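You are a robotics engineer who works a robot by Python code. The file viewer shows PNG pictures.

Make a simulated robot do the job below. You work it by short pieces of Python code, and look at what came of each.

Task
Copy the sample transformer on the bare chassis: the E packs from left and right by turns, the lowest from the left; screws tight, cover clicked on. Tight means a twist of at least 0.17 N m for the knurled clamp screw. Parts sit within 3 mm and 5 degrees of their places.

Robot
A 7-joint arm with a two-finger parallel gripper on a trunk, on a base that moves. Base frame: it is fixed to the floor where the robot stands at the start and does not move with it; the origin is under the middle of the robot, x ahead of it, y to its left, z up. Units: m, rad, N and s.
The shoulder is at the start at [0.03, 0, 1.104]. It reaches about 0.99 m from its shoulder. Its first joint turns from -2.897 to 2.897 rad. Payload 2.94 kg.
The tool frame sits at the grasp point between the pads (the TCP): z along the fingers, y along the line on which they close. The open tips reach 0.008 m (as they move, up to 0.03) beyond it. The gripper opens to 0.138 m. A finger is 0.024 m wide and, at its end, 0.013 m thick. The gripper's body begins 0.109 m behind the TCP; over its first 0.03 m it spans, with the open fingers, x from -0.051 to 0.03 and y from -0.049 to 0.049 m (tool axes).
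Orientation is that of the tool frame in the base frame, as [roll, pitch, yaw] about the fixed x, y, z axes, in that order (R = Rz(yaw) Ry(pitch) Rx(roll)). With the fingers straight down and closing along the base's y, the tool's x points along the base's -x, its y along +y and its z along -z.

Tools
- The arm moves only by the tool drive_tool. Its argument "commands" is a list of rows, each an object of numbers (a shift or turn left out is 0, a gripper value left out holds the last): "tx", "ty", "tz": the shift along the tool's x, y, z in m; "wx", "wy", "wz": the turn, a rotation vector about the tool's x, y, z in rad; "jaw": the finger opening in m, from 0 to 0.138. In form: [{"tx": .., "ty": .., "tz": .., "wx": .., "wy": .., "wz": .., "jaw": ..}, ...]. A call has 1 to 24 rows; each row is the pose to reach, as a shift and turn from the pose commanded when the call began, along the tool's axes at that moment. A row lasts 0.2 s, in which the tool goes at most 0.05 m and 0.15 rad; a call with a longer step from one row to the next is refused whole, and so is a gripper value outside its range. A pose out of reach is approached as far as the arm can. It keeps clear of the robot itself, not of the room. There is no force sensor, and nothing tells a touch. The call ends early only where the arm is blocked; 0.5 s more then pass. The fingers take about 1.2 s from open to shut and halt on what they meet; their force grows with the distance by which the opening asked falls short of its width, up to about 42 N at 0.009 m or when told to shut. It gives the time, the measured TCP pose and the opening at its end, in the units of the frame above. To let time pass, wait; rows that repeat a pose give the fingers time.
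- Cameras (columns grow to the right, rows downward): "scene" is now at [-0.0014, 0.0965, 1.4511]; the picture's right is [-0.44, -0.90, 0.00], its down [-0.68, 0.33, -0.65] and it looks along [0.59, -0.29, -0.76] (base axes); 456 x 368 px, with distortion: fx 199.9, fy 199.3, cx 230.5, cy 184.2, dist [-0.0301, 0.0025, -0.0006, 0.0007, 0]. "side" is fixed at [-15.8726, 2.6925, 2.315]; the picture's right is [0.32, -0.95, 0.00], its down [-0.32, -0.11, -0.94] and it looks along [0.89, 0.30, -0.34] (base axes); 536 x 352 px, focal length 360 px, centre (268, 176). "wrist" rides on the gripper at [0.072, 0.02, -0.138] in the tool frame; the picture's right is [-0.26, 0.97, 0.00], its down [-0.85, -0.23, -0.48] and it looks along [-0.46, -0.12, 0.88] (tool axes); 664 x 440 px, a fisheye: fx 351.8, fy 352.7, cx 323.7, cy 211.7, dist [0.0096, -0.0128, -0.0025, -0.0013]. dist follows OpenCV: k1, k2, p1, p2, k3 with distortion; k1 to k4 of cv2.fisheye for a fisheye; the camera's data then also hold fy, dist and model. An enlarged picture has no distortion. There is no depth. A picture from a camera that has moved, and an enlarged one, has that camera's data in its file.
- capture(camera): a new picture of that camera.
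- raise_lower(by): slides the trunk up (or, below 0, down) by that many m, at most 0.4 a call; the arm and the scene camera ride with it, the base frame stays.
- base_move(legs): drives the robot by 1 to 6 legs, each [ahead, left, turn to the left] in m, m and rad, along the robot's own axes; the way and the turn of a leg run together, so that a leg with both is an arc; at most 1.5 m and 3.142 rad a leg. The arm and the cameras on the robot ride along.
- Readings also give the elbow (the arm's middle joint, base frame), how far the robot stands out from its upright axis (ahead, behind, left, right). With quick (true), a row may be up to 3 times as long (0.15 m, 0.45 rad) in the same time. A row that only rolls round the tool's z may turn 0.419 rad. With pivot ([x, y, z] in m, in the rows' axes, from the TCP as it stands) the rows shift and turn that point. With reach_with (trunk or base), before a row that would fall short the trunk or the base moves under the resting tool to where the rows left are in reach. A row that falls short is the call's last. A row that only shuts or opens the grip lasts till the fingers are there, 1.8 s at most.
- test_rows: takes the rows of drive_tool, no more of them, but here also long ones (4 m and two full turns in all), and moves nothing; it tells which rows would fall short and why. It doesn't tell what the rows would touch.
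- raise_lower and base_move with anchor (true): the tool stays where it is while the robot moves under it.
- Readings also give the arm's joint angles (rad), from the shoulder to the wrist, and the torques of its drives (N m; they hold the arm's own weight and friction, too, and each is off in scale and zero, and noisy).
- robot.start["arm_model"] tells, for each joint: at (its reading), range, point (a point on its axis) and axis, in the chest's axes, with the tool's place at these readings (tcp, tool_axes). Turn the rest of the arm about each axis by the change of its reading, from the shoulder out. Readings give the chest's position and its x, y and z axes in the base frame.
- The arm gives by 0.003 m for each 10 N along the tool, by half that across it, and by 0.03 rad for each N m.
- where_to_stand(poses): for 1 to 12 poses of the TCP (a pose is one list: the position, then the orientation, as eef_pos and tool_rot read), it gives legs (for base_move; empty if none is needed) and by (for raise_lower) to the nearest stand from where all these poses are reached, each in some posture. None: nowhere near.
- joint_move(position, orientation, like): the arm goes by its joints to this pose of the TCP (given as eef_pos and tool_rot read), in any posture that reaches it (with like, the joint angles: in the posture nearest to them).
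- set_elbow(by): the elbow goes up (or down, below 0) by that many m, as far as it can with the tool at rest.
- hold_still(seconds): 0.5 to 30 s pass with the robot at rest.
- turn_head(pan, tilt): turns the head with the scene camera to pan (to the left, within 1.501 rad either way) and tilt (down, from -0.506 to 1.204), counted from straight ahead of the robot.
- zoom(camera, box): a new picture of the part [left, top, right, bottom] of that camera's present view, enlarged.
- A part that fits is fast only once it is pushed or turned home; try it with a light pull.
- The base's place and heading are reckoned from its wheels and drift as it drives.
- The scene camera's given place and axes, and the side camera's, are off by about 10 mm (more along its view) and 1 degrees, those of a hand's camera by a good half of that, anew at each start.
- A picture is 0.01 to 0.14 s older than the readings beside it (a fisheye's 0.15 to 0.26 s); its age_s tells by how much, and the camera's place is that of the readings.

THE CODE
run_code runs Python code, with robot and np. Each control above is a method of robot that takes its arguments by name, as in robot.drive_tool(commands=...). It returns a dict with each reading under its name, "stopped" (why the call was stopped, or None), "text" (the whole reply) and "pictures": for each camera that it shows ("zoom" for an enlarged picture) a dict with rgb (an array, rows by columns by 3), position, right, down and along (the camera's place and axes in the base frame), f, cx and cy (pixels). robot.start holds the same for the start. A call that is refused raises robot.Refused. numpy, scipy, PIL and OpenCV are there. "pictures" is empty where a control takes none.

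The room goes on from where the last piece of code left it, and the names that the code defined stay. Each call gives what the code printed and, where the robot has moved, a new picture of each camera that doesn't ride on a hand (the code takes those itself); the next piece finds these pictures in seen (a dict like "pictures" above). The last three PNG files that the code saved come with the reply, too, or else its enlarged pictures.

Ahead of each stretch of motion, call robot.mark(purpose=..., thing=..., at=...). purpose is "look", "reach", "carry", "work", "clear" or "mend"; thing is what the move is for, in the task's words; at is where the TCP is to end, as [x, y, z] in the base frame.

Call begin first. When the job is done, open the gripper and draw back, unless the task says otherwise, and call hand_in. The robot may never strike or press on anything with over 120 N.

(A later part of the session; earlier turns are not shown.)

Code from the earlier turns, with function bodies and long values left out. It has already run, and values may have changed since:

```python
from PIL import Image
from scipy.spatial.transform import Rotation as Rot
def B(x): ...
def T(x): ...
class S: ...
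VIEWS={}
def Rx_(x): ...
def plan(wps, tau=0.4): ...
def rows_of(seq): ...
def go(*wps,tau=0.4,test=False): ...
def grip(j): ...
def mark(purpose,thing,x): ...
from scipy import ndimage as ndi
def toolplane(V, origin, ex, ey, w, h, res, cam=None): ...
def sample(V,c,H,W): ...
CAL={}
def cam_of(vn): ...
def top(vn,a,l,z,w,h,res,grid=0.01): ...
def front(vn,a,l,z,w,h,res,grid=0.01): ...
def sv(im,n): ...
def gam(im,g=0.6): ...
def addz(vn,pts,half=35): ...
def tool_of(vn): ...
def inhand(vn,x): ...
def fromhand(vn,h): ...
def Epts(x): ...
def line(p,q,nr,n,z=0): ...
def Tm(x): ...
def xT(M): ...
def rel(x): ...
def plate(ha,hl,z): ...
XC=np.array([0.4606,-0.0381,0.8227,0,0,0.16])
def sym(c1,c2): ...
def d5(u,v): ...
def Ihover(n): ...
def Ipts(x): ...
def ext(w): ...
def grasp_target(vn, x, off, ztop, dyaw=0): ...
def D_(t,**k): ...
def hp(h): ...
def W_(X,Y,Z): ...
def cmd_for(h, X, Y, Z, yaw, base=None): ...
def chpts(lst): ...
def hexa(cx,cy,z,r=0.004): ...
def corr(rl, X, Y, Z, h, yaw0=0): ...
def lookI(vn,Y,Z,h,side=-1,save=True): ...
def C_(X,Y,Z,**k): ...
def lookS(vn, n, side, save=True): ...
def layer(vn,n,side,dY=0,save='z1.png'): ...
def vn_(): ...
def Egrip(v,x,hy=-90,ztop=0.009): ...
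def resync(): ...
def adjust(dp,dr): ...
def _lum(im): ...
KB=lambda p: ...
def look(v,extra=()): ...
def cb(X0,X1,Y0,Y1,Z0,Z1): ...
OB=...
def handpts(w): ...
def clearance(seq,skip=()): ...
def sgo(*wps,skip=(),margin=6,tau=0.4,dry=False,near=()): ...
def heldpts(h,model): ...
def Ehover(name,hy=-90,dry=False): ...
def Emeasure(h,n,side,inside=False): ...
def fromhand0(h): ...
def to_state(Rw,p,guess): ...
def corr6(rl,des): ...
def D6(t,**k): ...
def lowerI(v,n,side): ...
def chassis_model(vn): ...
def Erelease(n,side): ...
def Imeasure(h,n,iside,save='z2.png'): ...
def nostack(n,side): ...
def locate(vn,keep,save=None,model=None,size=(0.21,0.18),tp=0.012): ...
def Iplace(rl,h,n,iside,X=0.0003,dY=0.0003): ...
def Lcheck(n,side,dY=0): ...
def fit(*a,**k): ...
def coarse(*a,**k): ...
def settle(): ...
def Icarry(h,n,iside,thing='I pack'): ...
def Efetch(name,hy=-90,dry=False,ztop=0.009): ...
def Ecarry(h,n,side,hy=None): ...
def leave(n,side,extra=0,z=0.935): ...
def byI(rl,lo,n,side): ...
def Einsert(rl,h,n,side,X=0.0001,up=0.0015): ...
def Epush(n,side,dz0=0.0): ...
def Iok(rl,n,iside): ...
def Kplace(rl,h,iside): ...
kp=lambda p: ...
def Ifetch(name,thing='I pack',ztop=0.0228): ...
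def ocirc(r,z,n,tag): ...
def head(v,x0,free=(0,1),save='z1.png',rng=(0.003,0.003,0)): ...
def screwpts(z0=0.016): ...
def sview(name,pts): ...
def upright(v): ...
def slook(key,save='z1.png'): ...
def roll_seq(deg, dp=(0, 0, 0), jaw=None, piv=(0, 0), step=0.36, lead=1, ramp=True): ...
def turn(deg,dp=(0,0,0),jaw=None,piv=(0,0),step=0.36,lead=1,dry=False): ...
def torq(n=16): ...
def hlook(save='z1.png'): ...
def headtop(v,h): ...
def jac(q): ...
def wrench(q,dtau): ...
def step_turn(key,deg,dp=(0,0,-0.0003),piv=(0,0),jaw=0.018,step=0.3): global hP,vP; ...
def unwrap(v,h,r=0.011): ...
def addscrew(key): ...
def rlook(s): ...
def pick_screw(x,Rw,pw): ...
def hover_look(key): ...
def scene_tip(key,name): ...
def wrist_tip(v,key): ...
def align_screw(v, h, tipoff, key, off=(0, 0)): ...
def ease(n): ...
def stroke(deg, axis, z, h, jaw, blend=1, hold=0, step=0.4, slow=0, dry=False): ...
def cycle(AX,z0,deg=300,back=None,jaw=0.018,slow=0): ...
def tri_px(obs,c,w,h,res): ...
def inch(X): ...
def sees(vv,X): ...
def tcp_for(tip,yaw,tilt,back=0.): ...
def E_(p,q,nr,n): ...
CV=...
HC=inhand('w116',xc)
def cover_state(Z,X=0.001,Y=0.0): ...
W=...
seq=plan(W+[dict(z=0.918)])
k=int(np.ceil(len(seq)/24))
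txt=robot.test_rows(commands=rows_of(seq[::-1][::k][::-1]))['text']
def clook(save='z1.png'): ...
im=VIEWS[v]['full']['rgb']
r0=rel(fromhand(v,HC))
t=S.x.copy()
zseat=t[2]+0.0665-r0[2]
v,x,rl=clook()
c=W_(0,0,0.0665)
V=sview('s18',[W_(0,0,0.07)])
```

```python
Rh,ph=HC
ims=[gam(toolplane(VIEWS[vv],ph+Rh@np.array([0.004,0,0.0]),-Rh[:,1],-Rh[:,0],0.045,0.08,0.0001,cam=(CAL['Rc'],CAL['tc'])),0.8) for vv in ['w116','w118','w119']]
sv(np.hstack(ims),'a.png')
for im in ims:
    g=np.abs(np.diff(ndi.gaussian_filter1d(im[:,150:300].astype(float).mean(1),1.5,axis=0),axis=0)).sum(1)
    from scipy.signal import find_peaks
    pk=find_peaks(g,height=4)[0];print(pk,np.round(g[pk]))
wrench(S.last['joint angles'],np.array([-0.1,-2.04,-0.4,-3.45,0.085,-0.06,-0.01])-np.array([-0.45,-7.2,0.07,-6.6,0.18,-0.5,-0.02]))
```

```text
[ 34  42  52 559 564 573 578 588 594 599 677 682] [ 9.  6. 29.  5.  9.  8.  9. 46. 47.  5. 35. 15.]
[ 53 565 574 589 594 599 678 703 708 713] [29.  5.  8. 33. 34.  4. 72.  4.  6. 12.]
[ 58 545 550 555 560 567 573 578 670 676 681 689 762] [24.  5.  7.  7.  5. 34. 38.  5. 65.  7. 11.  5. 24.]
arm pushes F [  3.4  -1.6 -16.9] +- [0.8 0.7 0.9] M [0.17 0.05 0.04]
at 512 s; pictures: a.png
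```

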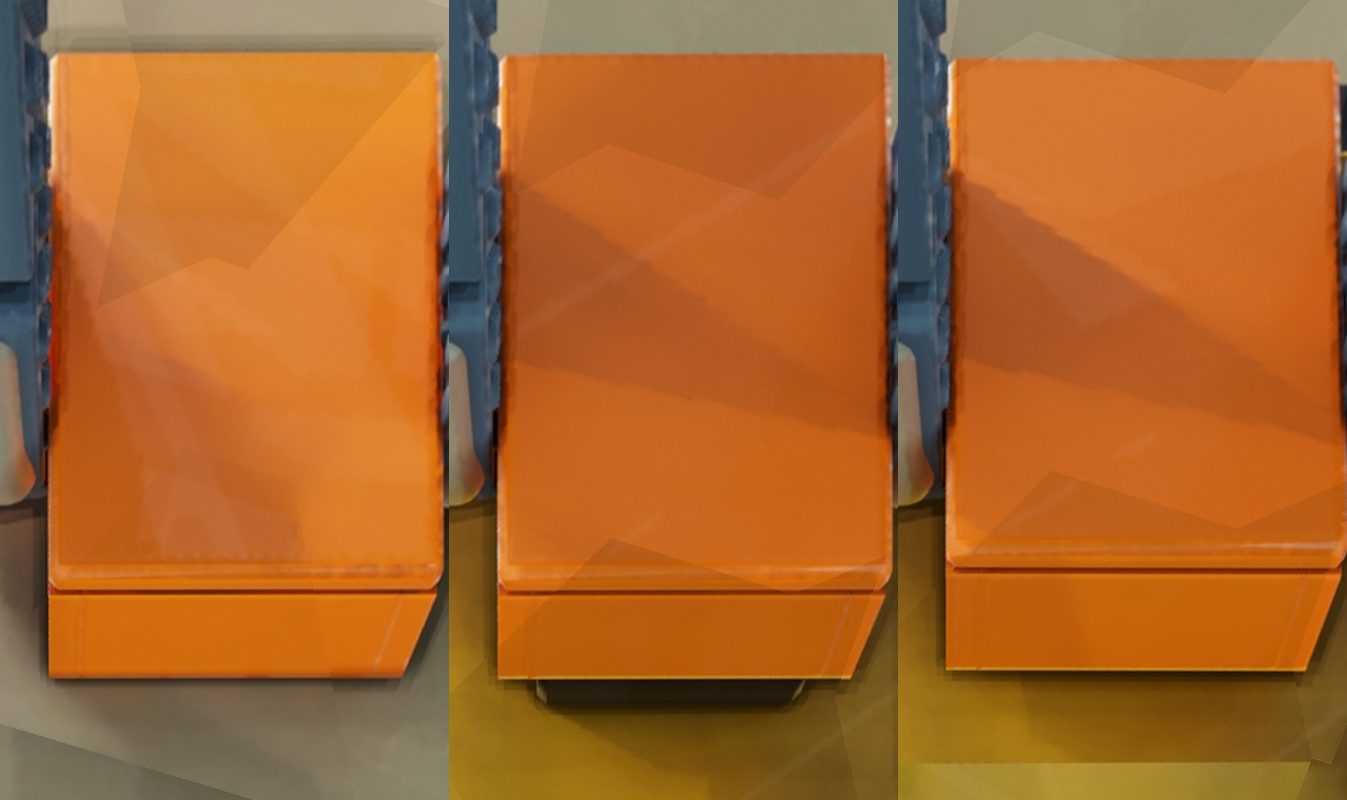

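```python
t=corr6(rl,[rl[0],rl[1],0.0645,rl[3],0.0,rl[5]]);print(t,np.round((t[:3]-S.x[:3])*1000,1))
mark('work','cover',[t[0],t[1],0.922])
try:
    go(dict(D6(t),t=0.8,jaw=0.0))
except RuntimeError as e: print(e)
settle();print(S.last['joint torques'],S.last['eef_pos'])
wrench(S.last['joint angles'],np.array(S.last['joint torques'])-np.array([-0.45,-7.2,0.07,-6.6,0.18,-0.5,-0.02]))
HC0=HC;HC=inhand(v,x)
v,x,rl=clook();rel(fromhand(v,HC))
c=W_(0,0,0.0665);sv(gam(top(v,c[0]-0.01,c[1],c[2],0.07,0.08,0.0001,0.005),0.7),'a.png')
V=sview('s19',[W_(0,0,0.07)]);sv(V['zs'][0]['rgb'],'b.png')
```

```text
[ 0.4559 -0.0395  0.9152 -0.3529 19.6778 -0.8321] [-1.5  0.  -4.8]
t=512.9 cmd [ 0.4559 -0.0395  0.9152 -0.3529 19.6778 -0.8321] err mm [ 0.7  0.1 10.9] rot mrad [-6.4 22.5 -1.2] w 0.0354 stop None
   q [0.337, 0.023, -0.033, 2.569, 0.169, 0.236, -0.26] tau [0.26, -1.18, -0.3, -3.64, 0.23, -0.39, 0.14] chest z 1.104
time: 512.9
eef_pos: [0.4295, -0.16, 0.9261]
tool_rot: [3.134, 0.321, 2.866]
gripper_width: 0.0354
joint angles: [0.337, 0.023, -0.033, 2.569, 0.169, 0.236, -0.26]
joint torques: [0.26, -1.18, -0.3, -3.64, 0.23, -0.39, 0.14]
elbow: [0.15, -0.0637, 1.4633]
out of reach, approached as far as the arm can: row 4 (row 4: joint 4 at its end (1 is at the shoulder); short by 0.003 m and 0.017 rad)
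joints allow a turn about the tool's z of: [4.363, -2.793]
trunk travel left (down, up): [-0.325, 0.129]
robot x, y, heading: [0.0817, -0.0457, -0.006]
stands out: [0.377, 0.283, 0.283, 0.283]
chest position: [0.0801, -0.0439, 1.104]
chest axes: [[1.0, -0.0045, 0.0021], [0.0045, 1.0, -0.0009], [-0.0021, 0.0009, 1.0]]
head pan, tilt: [-0.456, 0.859]
stopped
[0.29, -1.29, -0.61, -4.72, 0.17, -0.4, 0.14] [0.4294, -0.1598, 0.926]
arm pushes F [  8.7  -2.2 -19.7] +- [0.8 0.8 0.9] M [ 0.03  0.85 -0.15]
grab w120 26.3 s
fit w120 [460.87 -39.01 823.62] [0.11 0.1  0.18] n 124 inl 119 med mm 0.041
tool - cmd mm [0.14 1.38 9.87] mrad [-7.5 15.7 -1.2]
fit w120 [460.58 -37.99 892.27] [-0.14  2.91 -0.14] n 69 inl 61 med mm 0.041
in chassis mm [-0.02  0.11 69.57] deg [-0.14  2.91 -0.3 ]
in hand [ 6.26 -0.06 32.52] [ 179.5   -21.69 -179.99]
in chassis mm [ 0.9  -0.02 68.53] deg [-0.29  1.72 -0.42]
grab s19 2.3 s
at 513 s; pictures: scene, side, z1.png, a.png, b.png
```

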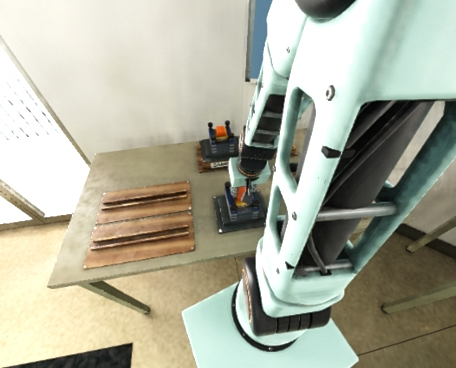

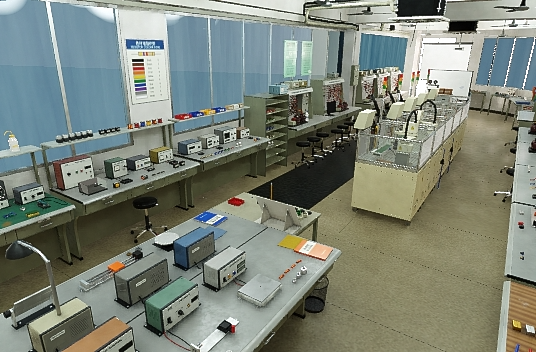

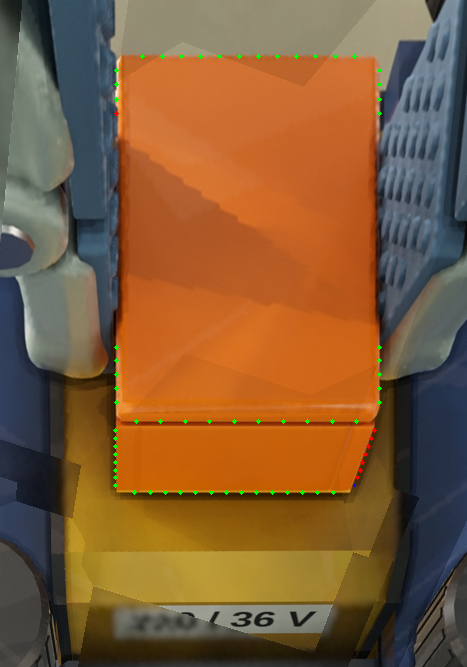

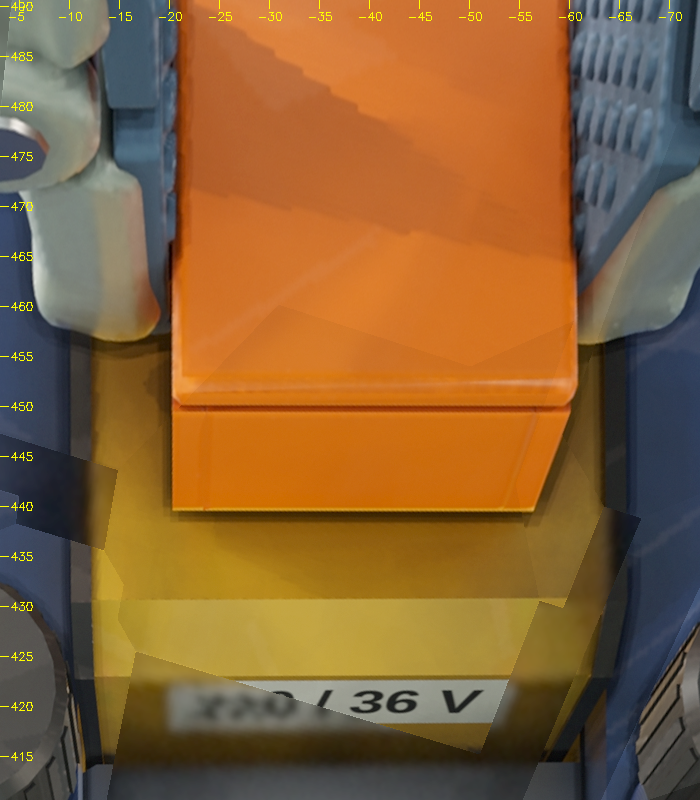

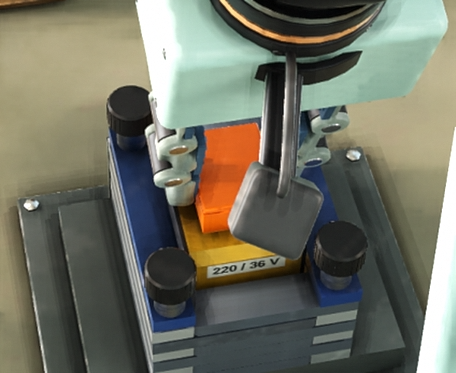

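```python
for row in [dict(tz=0.0),dict(tz=0.002),dict(tz=0.005),dict(tz=-0.002)]:
    print(row,robot.test_rows(commands=[row])['text'])
print(np.round(cam_of('w119')[1],4),np.round(cam_of('w120')[1],4))
# the sample's cover and mine from the scene camera, each against its own coil
V=sview('s20',[(0.77,-0.017,0.935),W_(-0.02,0,0.07)])
a=gam(top('s12',0.765,-0.017,0.9275,0.06,0.06,0.0001,0.005),0.9);c=W_(-0.016,0,0.066);b=gam(top('s20',c[0],c[1],c[2],0.06,0.06,0.0001,0.005),0.9)
sv(np.hstack([a,b]),'a.png')
addz('w120',[(0.77,-0.017,0.935,40)])
sv(np.hstack([gam(front('w120',0.757,-0.017,0.935,0.06,0.05,0.0001,0.005)),gam(front('w117',0.757,-0.017,0.935,0.06,0.05,0.0001,0.005))]),'b.png')
```

```text
{'tz': 0.0} every row is in reach
{'tz': 0.002} every row is in reach
{'tz': 0.005} every row is in reach
{'tz': -0.002} every row is in reach
[ 0.3516 -0.0209  1.0346] [ 0.3494 -0.0205  1.0312]
grab s20 2.3 s
at 513 s; pictures: scene, side, a.png, b.png
```

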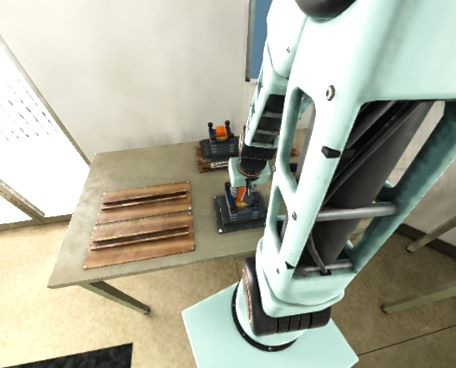

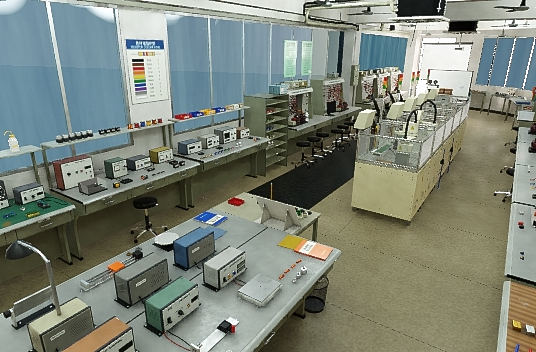

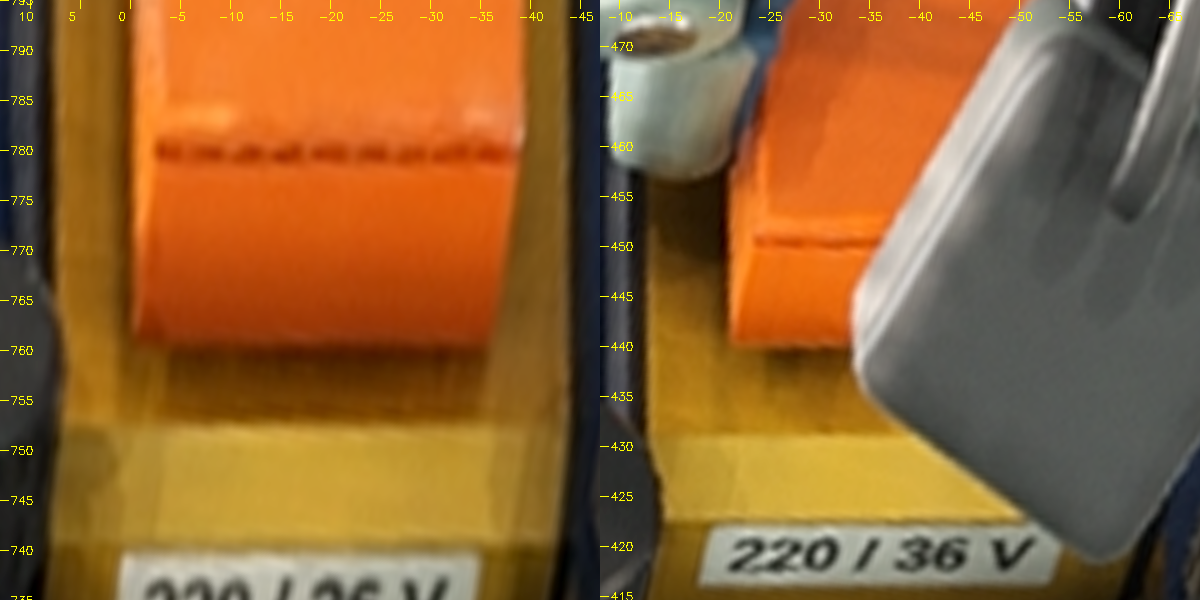

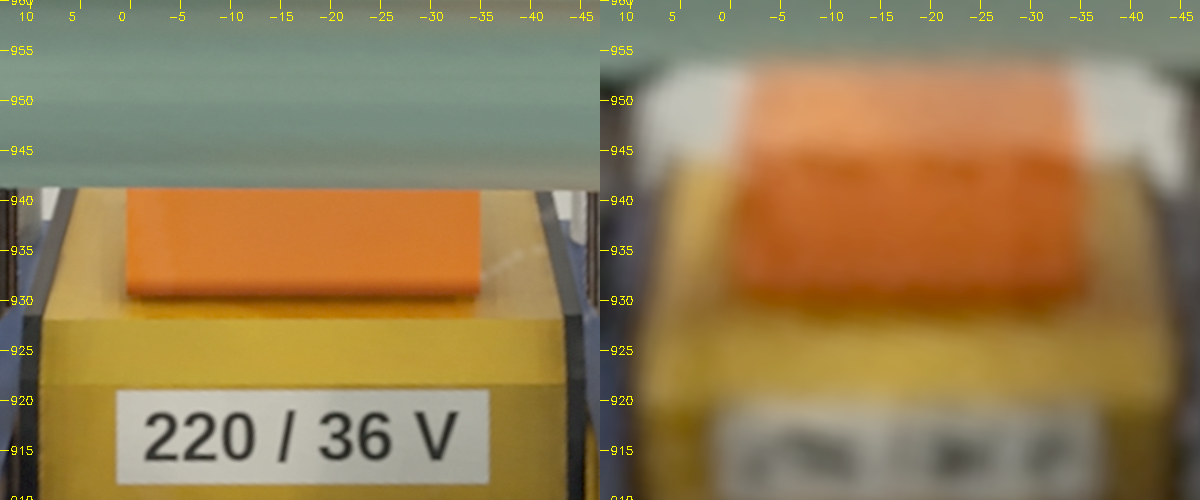

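```python
S.x=np.array([0.4587,-0.0395,0.9162,-0.3529,18.70,-0.8321]);S.p=B(S.x[:3]);S.R=Rx_(S.x)
mark('work','cover',[0.457,-0.0395,0.927])
HC=inhand(v,x)
go(dict(a=0.4570,z=0.9270,tilt=18.2,v=0.02))
settle();print(S.last['joint torques'],S.last['eef_pos'])
wrench(S.last['joint angles'],np.array(S.last['joint torques'])-np.array([-0.45,-7.2,0.07,-6.6,0.18,-0.5,-0.02]))
v,x,rl=clook();rel(fromhand(v,HC))
c=W_(0,0,0.0665);sv(gam(top(v,c[0]-0.01,c[1],c[2],0.07,0.08,0.0001,0.005),0.7),'a.png')
```

```text
t=514.8 cmd [ 0.457  -0.0395  0.927  -0.3529 18.2    -0.8321] err mm [0.3 0.3 1.6] rot mrad [-2.7 19.7 -1.8] w 0.0354 stop None
   q [0.337, 0.017, -0.037, 2.55, 0.152, 0.281, -0.243] tau [-0.39, -6.79, -0.04, -7.75, 0.14, -1.02, 0.01] chest z 1.1053
[-0.13, -7.36, -0.26, -6.8, 0.24, -0.87, -0.11] [0.4302, -0.16, 0.9285]
arm pushes F [-0.2 -2.  -1.2] +- [0.8 0.7 0.9] M [ 0.91 -0.63  0.37]
grab w121 25.4 s
fit w121 [461.   -39.22 822.9 ] [-0.02  0.12  0.11] n 125 inl 111 med mm 0.044
tool - cmd mm [-0.31  1.37  1.29] mrad [-2.3 17.7 -1. ]
fit w121 [460.57 -37.81 895.2 ] [ 0.15  3.7  -0.19] n 70 inl 64 med mm 0.042
in chassis mm [-0.03  0.29 72.5 ] deg [ 0.15  3.7  -0.35]
in hand [ 6.08 -0.04 32.76] [ 179.47  -20.89 -179.92]
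in chassis mm [-0.27  0.28 72.67] deg [ 0.16  4.5  -0.28]
at 515 s; pictures: scene, side, z1.png, a.png
```

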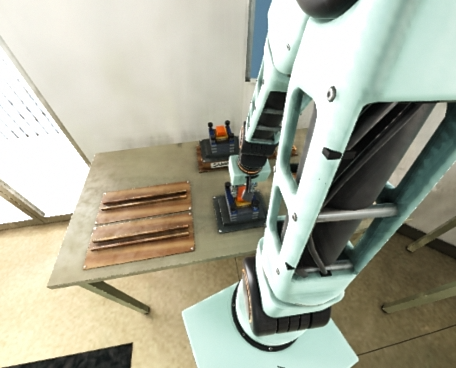

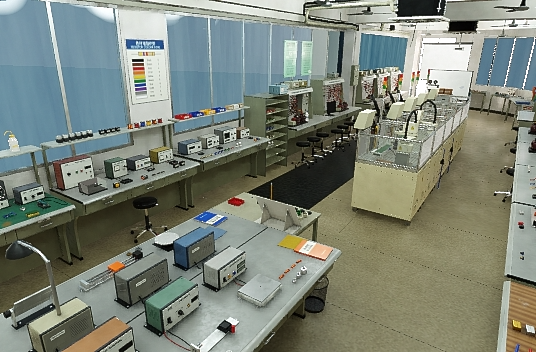

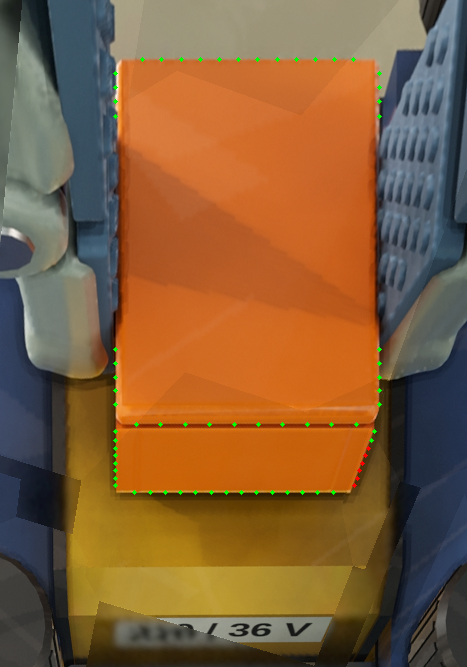

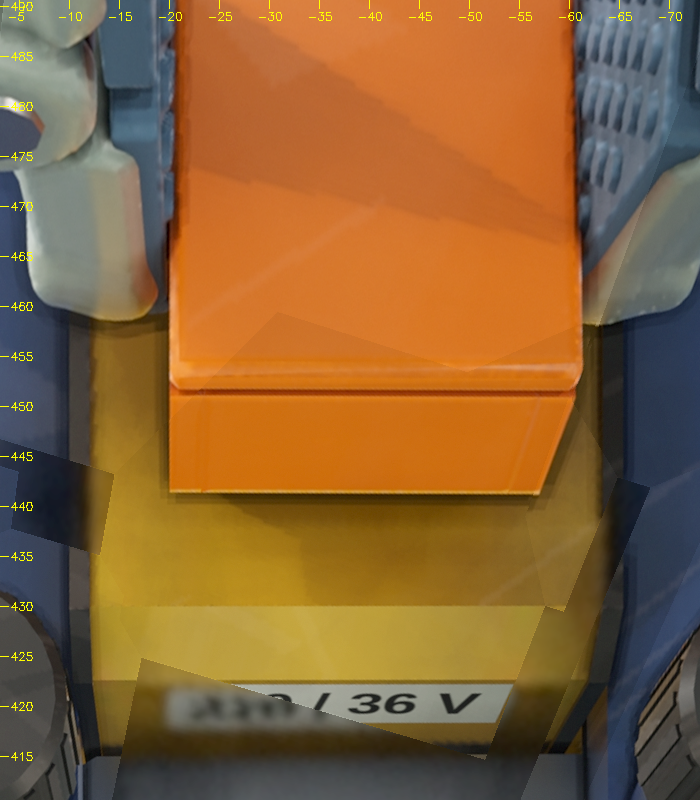

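```python
HC=inhand(v,x)
adjust([0,0,1.4],[0,15,0])       # the arm's base pose was off my estimate by this much
rl0=rl.copy();rl0[4]=4.0
t=corr6(rl0,[0.0005,0.0002,0.0703,0,2.9,0]);print(t)
W=[dict(dz=0.008,v=0.04),dict(D6(t),z=t[2]+0.009,t=0.2),dict(z=t[2],v=0.025)]
txt=robot.test_rows(commands=rows_of(plan(W)))['text'];print(txt)
```

```text
adjusted [ 0.457  -0.0395  0.9284 -0.3512 17.3406 -0.8266]
[ 0.4569 -0.0395  0.9261  0.0585 18.4409 -0.6721]
every row is in reach
at 515 s; pictures: scene, side
```

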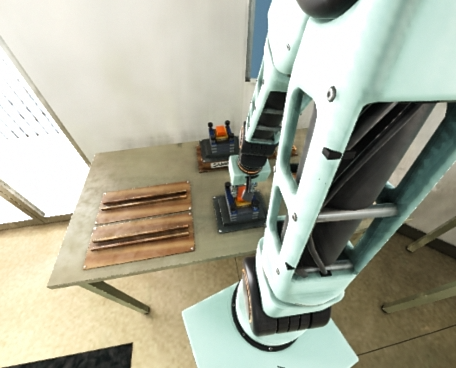

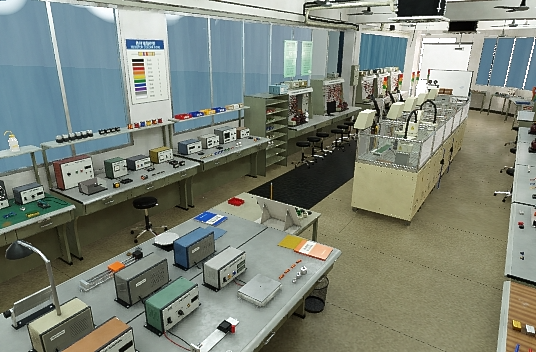

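```python
mark('mend','cover',t)
go(*W)
grip(0.046)
S.held=None
settle()
v=vn_();look(v,[(0,0,0.08,65),(-0.02,0,0.07,45),(0.02,0,0.085,45)]);locate(v,KB,tp=0.03)
def cfit(v,x0,save='z1.png'):
    x=coarse(v,CV,x0,rng=(0.0016,0.001,0.003),pol=False);x=fit(v,CV,x,wins=(0.0008,0.0005,0.0003),pol=False,save=save,size=(0.07,0.1));return x,rel(x)
x,rl=cfit(v,np.r_[W_(0.0005,0.0002,0.069),0,1.5,0.1])
c=W_(0,0,0.0665);sv(gam(top(v,c[0]-0.002,c[1],c[2],0.07,0.09,0.0001,0.005),0.7),'a.png');print(cam_of(v)[1])
```

```text
t=516.6 cmd [ 0.4569 -0.0395  0.9261  0.0585 18.4409 -0.6721] err mm [ 1.4 -0.7  4.4] rot mrad [ 1.8 -4.1 -5.5] w 0.0354 stop None
   q [0.339, 0.005, -0.038, 2.566, 0.188, 0.253, -0.283] tau [0.4, -3.8, 0.45, -4.57, 0.22, -0.11, -0.06] chest z 1.1053
t=517.6 cmd [ 0.4569 -0.0395  0.9261  0.0585 18.4409 -0.6721] err mm [ 2.  -0.7  0.8] rot mrad [ 3.7 12.8 -6.9] w 0.0465 stop None
   q [0.34, 0.021, -0.04, 2.555, 0.192, 0.264, -0.288] tau [-0.52, -6.97, -0.37, -6.72, 0.08, -0.56, 0.02] chest z 1.1051
grab w122 20.6 s
fit w122 [461.46 -39.39 823.05] [-0.01  0.11  0.11] n 125 inl 118 med mm 0.042
tool - cmd mm [0.96 0.59 0.42] mrad [ 3.9 10.8 -6. ]
fit w122 [459.44 -37.55 892.81] [-0.03  0.52 -1.25] n 69 inl 60 med mm 0.031
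in chassis mm [-1.16  0.55 70.11] deg [-0.03  0.52 -1.41]
[ 0.353  -0.0224  1.0346]
at 518 s; pictures: scene, side, z1.png, a.png
```

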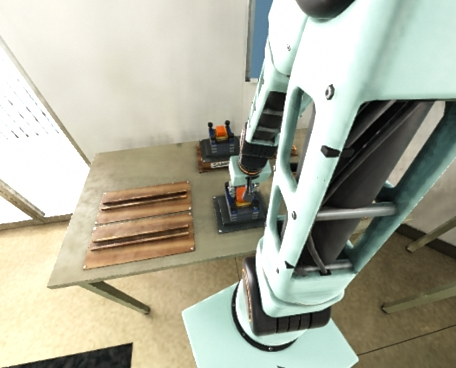

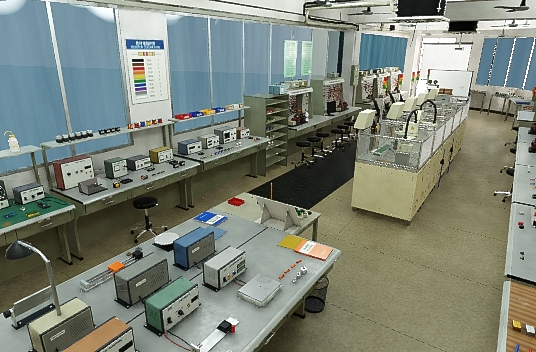

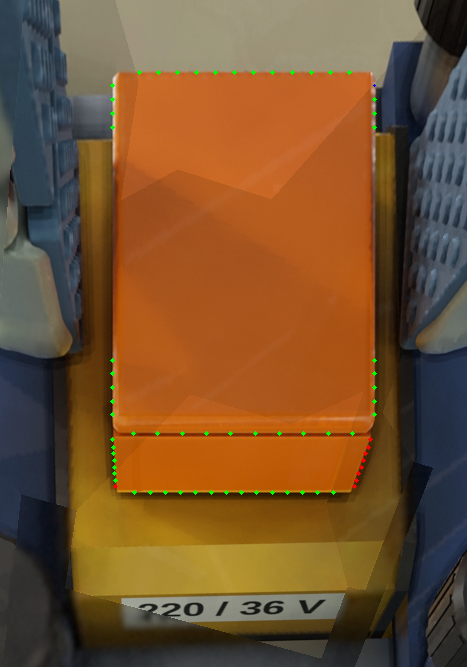

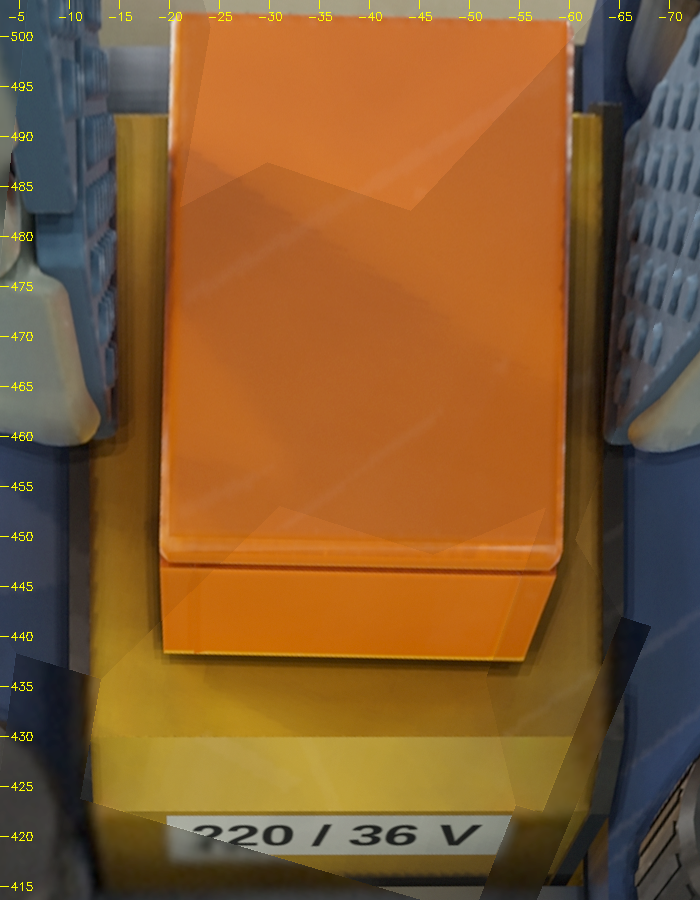

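```python
OB['cover']=(W_(-0.026,-0.019,0.066),W_(0.024,0.019,0.0855))
pc=W_(-0.0005,0.0003,0.0);mark('reach','cover',[pc[0],pc[1],0.935])
W=[dict(dz=0.019,v=0.07),dict(a=pc[0]+0.0003,l=pc[1]-0.001,dz=0.001,yaw=0,tilt=0,roll=-0.2,jaw=0.0,jdelay=0.4,t=0.9),dict(z=0.9385,v=0.04)]
sgo(*W,near=('cover','coil','pins'))
settle()
v=vn_();look(v,[(0,0,0.08,65),(-0.02,0,0.07,45),(0.02,0,0.085,45)]);locate(v,KB,tp=0.03)
Rw,pw=tool_of(v);print('tip in chassis',inch(pw+Rw[:,2]*0.0272))
c=W_(0,0,0.0665);sv(gam(top(v,c[0]-0.002,c[1],c[2],0.07,0.09,0.0001,0.005),0.7),'a.png');print(cam_of(v)[1])
V=sview('s21',[W_(0,0,0.08)]);sv(V['zs'][0]['rgb'],'b.png')
```

```text
9 rows; clearance mm {'coil': 4.3, 'pins': 7.1, 'stack': 24.0, 'barR': 16.0, 'barL': 16.6, 'sRB': 19.6, 'sLB': 19.7, 'cover': 2.6}
t=520.1 cmd [ 0.4604 -0.0388  0.9385  0.      0.     -0.2   ] err mm [ 0.1  0.6 -0.1] rot mrad [-0.9 10.  -5.1] w 0.0 stop None
   q [0.316, 0.159, -0.024, 2.276, 0.009, 0.717, -0.077] tau [-0.1, -9.36, 0.24, -6.86, 0.19, 0.11, -0.06] chest z 1.1051
grab w123 22.9 s
fit w123 [460.67 -38.53 822.87] [0.   0.1  0.16] n 160 inl 149 med mm 0.037
tool - cmd mm [-0.28  0.87 -0.07] mrad [-0.9  7.2 -5.1]
tip in chassis [-0.7  0.2 88.5]
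[ 0.3943 -0.0199  1.0737]
grab s21 1.9 s
at 521 s; pictures: scene, side, a.png, b.png
```

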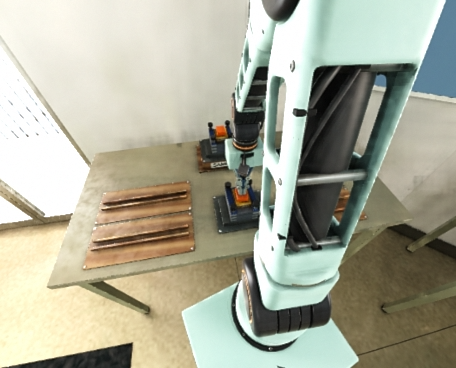

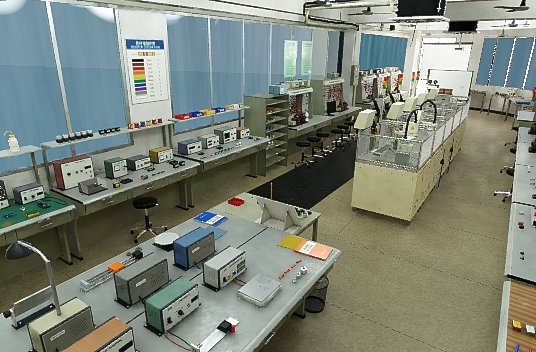

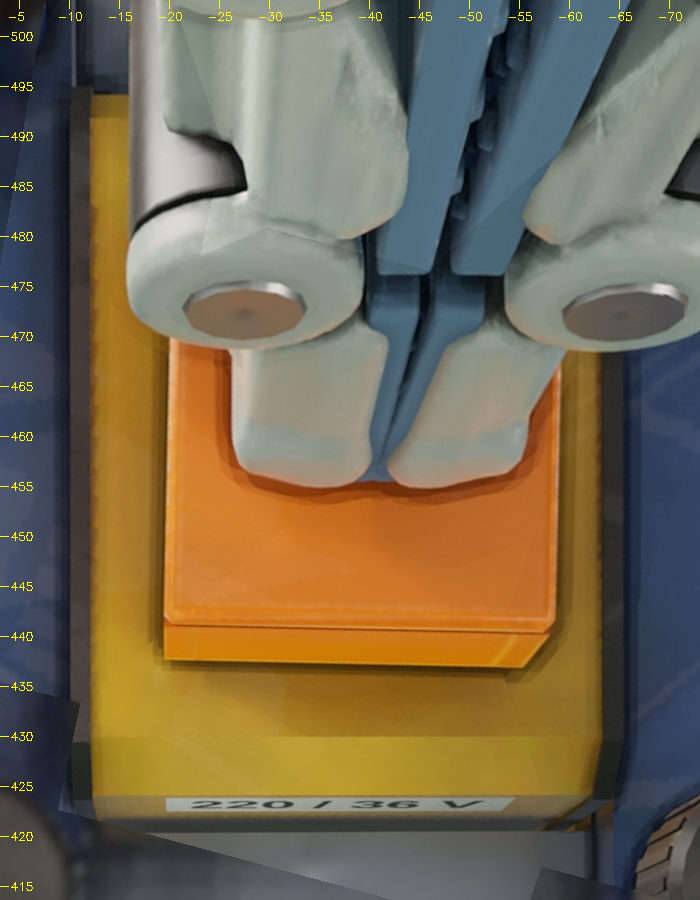

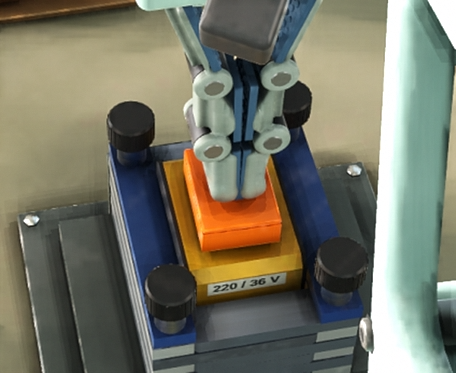

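```python
tau0=np.array(S.last['joint torques'])
mark('work','cover',[0.4612,-0.0388,0.9318])
try:
    go(dict(z=0.9345,v=0.03),dict(z=0.9225,da=0.0008,v=0.015))
except RuntimeError as e: print(e)
settle();print(S.last['joint torques'],np.round((T(S.last['eef_pos'])-S.x[:3])*1000,1))
wrench(S.last['joint angles'],np.array(S.last['joint torques'])-tau0)
v=vn_();look(v,[(0,0,0.08,65),(-0.02,0,0.07,45),(0.02,0,0.085,45)]);locate(v,KB,tp=0.03)
Rw,pw=tool_of(v);print('tip in chassis',inch(pw+Rw[:,2]*0.0272))
c=W_(0,0,0.0665);sv(gam(top(v,c[0]-0.002,c[1],c[2],0.07,0.09,0.0001,0.005),0.7),'a.png');print(cam_of(v)[1])
V=sview('s22',[W_(0,0,0.08)]);c=W_(-0.016,0,0.066)
sv(np.hstack([gam(top(k,c[0],c[1],c[2],0.06,0.06,0.0001,0.005),0.9) for k in('s21','s22')]),'b.png')
```

```text
t=522.0 cmd [ 0.4612 -0.0388  0.9225  0.      0.     -0.2   ] err mm [-0.2 -0.  11. ] rot mrad [ 1.1  7.  -5.1] w 0.0 stop None
   q [0.319, 0.176, -0.026, 2.278, 0.016, 0.696, -0.084] tau [0.4, -0.73, -1.07, -2.55, -0.28, -1.68, -0.04] chest z 1.1044
[0.21, -1.11, -1.24, -2.23, -0.35, -1.59, 0.01] [-0.2 -0.  10.9]
arm pushes F [  3.8  -2.4 -28.3] +- [0.8 0.5 0.6] M [-0.11 -0.45 -0.02]
grab w124 21.4 s
fit w124 [457.76 -40.06 827.86] [-0.35 -0.05  0.04] n 90 inl 85 med mm 0.054
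tool - cmd mm [2.77 1.31 5.74] mrad [ 7.2  7.9 -2.9]
tip in chassis [ 3.2  0.9 78.3]
[ 0.3982 -0.0207  1.0637]
grab s22 1.6 s
at 523 s; pictures: scene, side, a.png, b.png
```

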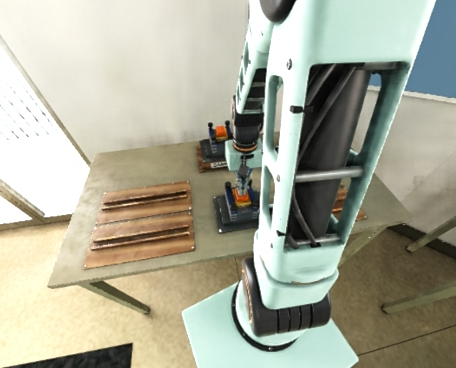

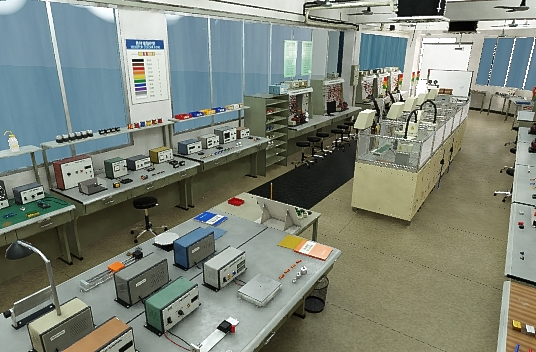

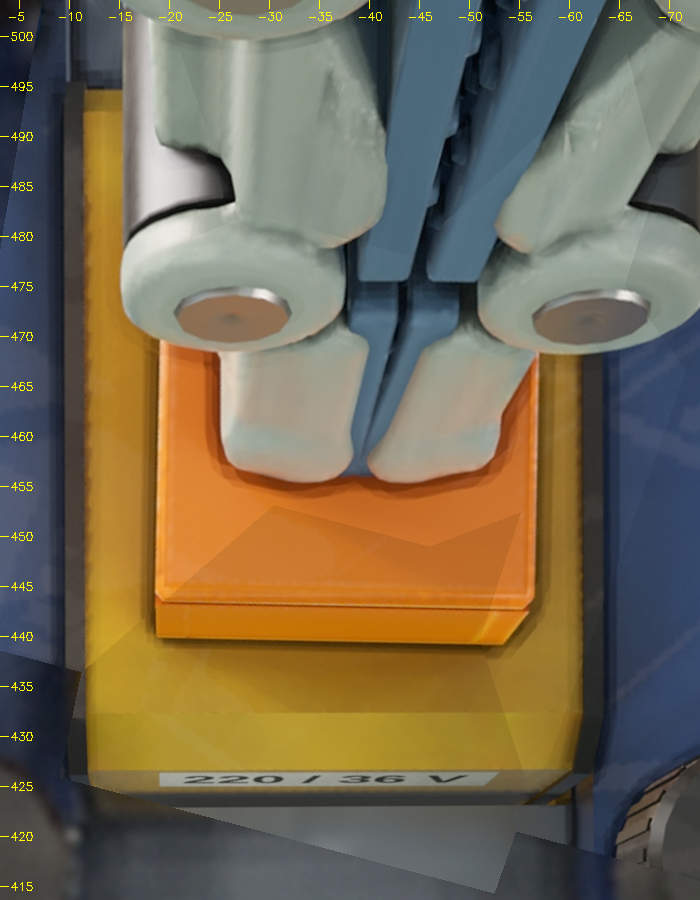

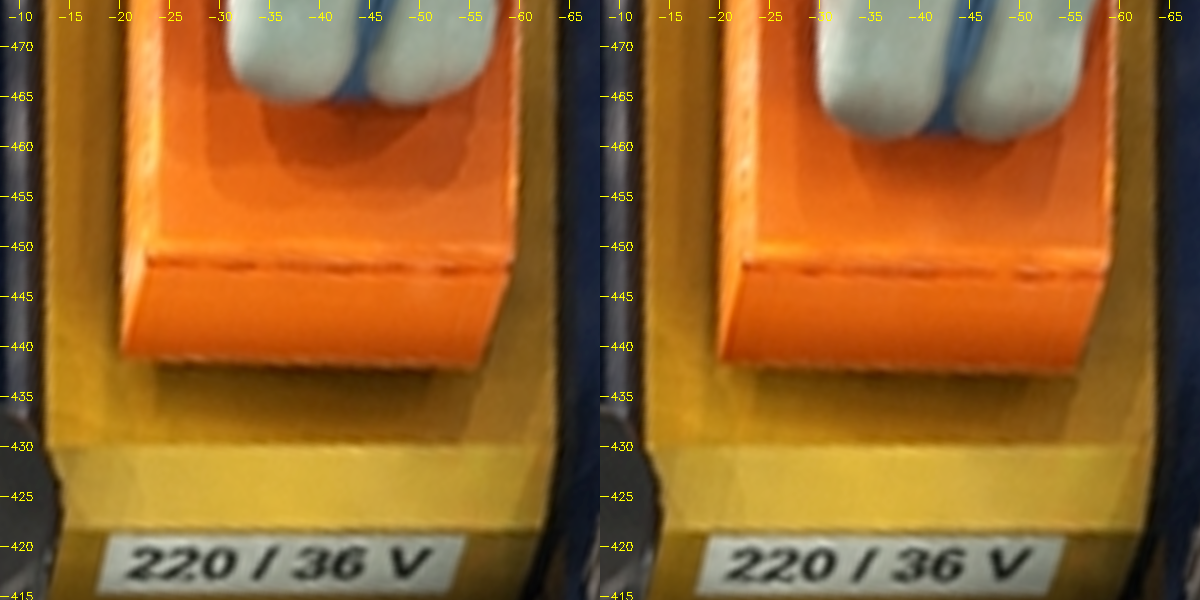

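```python
VIEWS['w124']['pc']=VIEWS['w124']['p'].copy();locate('w124',KB,tp=0.03)
Rw,pw=tool_of('w124');print('tip in chassis',inch(pw+Rw[:,2]*0.0272))
def edge_pos(vv,p,d,n,win=0.0015,L=0.004,pick=None):
    # offset along n of the strongest edge near p
    R,o=cam_of(vv);s=np.arange(-win,win,0.00002);t=np.linspace(-L,L,41)
    G=np.array(p)+s[None,:,None]*np.array(n)+t[:,None,None]*np.array(d)
    im=sample(VIEWS[vv],(G.reshape(-1,3)-o)@R,len(t),len(s)).astype(float).mean(0)
    g=np.linalg.norm(ndi.gaussian_filter1d(im,4,axis=0,order=1),axis=1);return s[g.argmax()]
def ray_at(vv,p,z):
    o=cam_of(vv)[1];return o+(np.array(p)-o)*(z-o[2])/(p[2]-o[2])
for vv,a0,c0,l0 in [('w122',0.438,0.4299,-0.0374),('w123',0.4373,0.4299,-0.0374),('w124',0.4372,0.4299,-0.0374),('s21',0.4383,0.4299,-0.038),('s22',0.4378,0.4299,-0.038)]:
    z=XC[2]+0.066;o=cam_of(vv)[1]
    e1=a0+edge_pos(vv,[a0,l0,z],[0.02,1,0],[1,0,0],L=0.008);e2=c0+edge_pos(vv,[c0,l0,z],[0,1,0],[1,0,0],L=0.008)
    print(vv,'rim-coil edge',round((e1-e2)*1000,2),'slope',round((e1-o[0])/(o[2]-z),3),'coil edge',round(e2*1000,2))
c=W_(0,0,0.066)
sv(np.vstack([gam(top(k,c[0]-0.022,c[1],c[2],0.06,0.025,0.00005,0.005),0.7) for k in('w123','w124')]),'a.png')
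```

```text
fit w124 [460.71 -38.9  822.78] [-0.02  0.13  0.15] n 158 inl 147 med mm 0.023
tool - cmd mm [-0.36  0.75 -0.08] mrad [ 1.6  4.8 -5. ]
tip in chassis [-0.1  0.2 83.4]
w122 rim-coil edge 8.0 slope 0.584 coil edge 430.22
w123 rim-coil edge 7.34 slope 0.233 coil edge 430.06
w124 rim-coil edge 7.4 slope 0.24 coil edge 430.28
s21 rim-coil edge 8.1 slope 0.692 coil edge 430.1
s22 rim-coil edge 7.54 slope 0.696 coil edge 430.02
at 523 s; pictures: a.png
```

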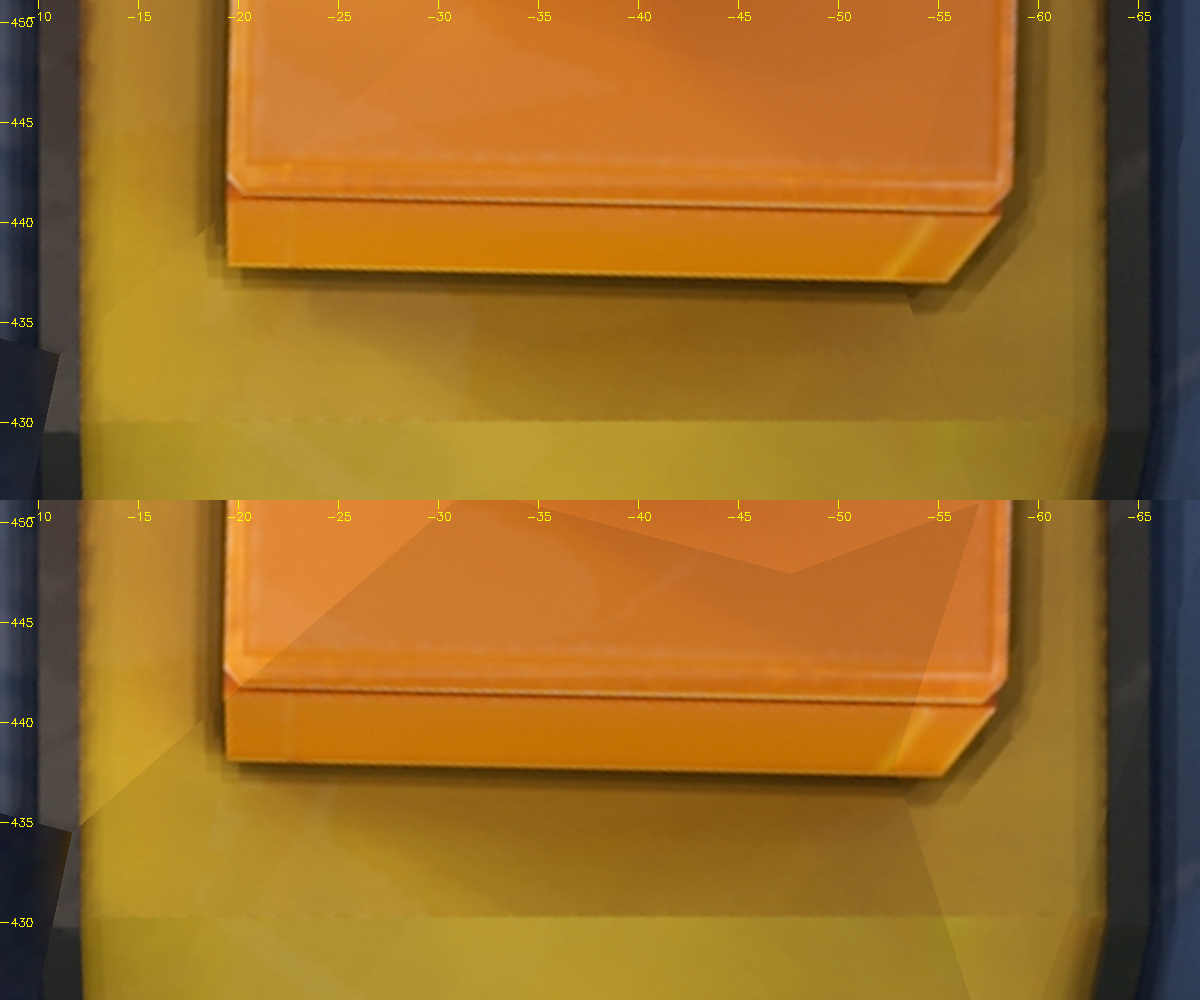

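```python
mark('work','cover',[0.4612,-0.0388,0.9318])
try: go(dict(z=0.9195,v=0.012),tau=0.2)
except RuntimeError as e: print(e);raise
wrench(S.last['joint angles'],np.array(S.last['joint torques'])-tau0)
pc=W_(0.0005,0.0005,0);mark('reach','cover',[pc[0],pc[1],0.9225])
go(dict(z=0.939,v=0.05),dict(a=pc[0]+0.0003,l=pc[1]-0.0008,yaw=-0.9,jaw=0.047,jdelay=0.3,t=0.7))
settle()
v=vn_();look(v,[(0,0,0.08,65),(-0.02,0,0.07,45),(0.02,0,0.085,45)]);locate(v,KB,tp=0.03)
V=sview('s23',[W_(0,0,0.08)])
def rim(views):
    out=[]
    for vv in views:
        z=XC[2]+0.066;o=cam_of(vv)[1];l0=-0.0377
        e1=0.4376+edge_pos(vv,[0.4376,l0,z],[0.02,1,0],[1,0,0],L=0.008);e2=0.43+edge_pos(vv,[0.43,l0,z],[0,1,0],[1,0,0],L=0.008)
        out.append(((e1-e2)*1000,(e1-o[0])/(o[2]-z)));print(vv,'rim-coil edge %.2f slope %.3f'%out[-1])
    h=(out[1][0]-out[0][0])/(out[1][1]-out[0][1]);print('rim height %.2f, front margin %.2f'%(h,out[0][0]-h*out[0][1]))
rim([v,'s23'])
c=W_(0,0,0.066);sv(gam(top(v,c[0],c[1],c[2],0.07,0.09,0.0001,0.005),0.7),'a.png')
c=W_(-0.016,0,0.066);sv(np.hstack([gam(top(k,c[0],c[1],c[2],0.06,0.06,0.00015,0.005),0.9) for k in('s21','s22','s23')]),'b.png')
```

```text
t=523.4 cmd [ 0.4612 -0.0388  0.9195  0.      0.     -0.2   ] err mm [-0.2 -0.  13.9] rot mrad [ 1.1  5.  -5.1] w 0.0 stop None
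   q [0.318, 0.176, -0.026, 2.278, 0.014, 0.696, -0.082] tau [1.18, 1.63, -1.09, -1.22, -0.17, -1.91, 0.0] chest z 1.1043
arm pushes F [  6.4  -4.1 -36.5] +- [0.8 0.5 0.6] M [ 0.64 -0.07 -0.01]
t=525.1 cmd [ 0.4614 -0.0384  0.939  -0.9     0.     -0.2   ] err mm [-0.5 -0.4 -1.2] rot mrad [-0.8  8.   1.6] w 0.0472 stop None
   q [0.314, 0.159, -0.028, 2.274, 0.01, 0.717, -0.068] tau [-0.28, -9.76, -0.45, -6.73, 0.13, -0.01, 0.03] chest z 1.104
grab w125 21.5 s
fit w125 [460.81 -38.97 821.83] [0.01 0.11 0.16] n 148 inl 137 med mm 0.030
tool - cmd mm [-0.76  0.38 -0.33] mrad [-0.9  6.1  1.6]
grab s23 1.6 s
w125 rim-coil edge 7.36 slope 0.230
s23 rim-coil edge 7.62 slope 0.691
rim height 0.56, front margin 7.23
at 526 s; pictures: scene, side, a.png, b.png
```

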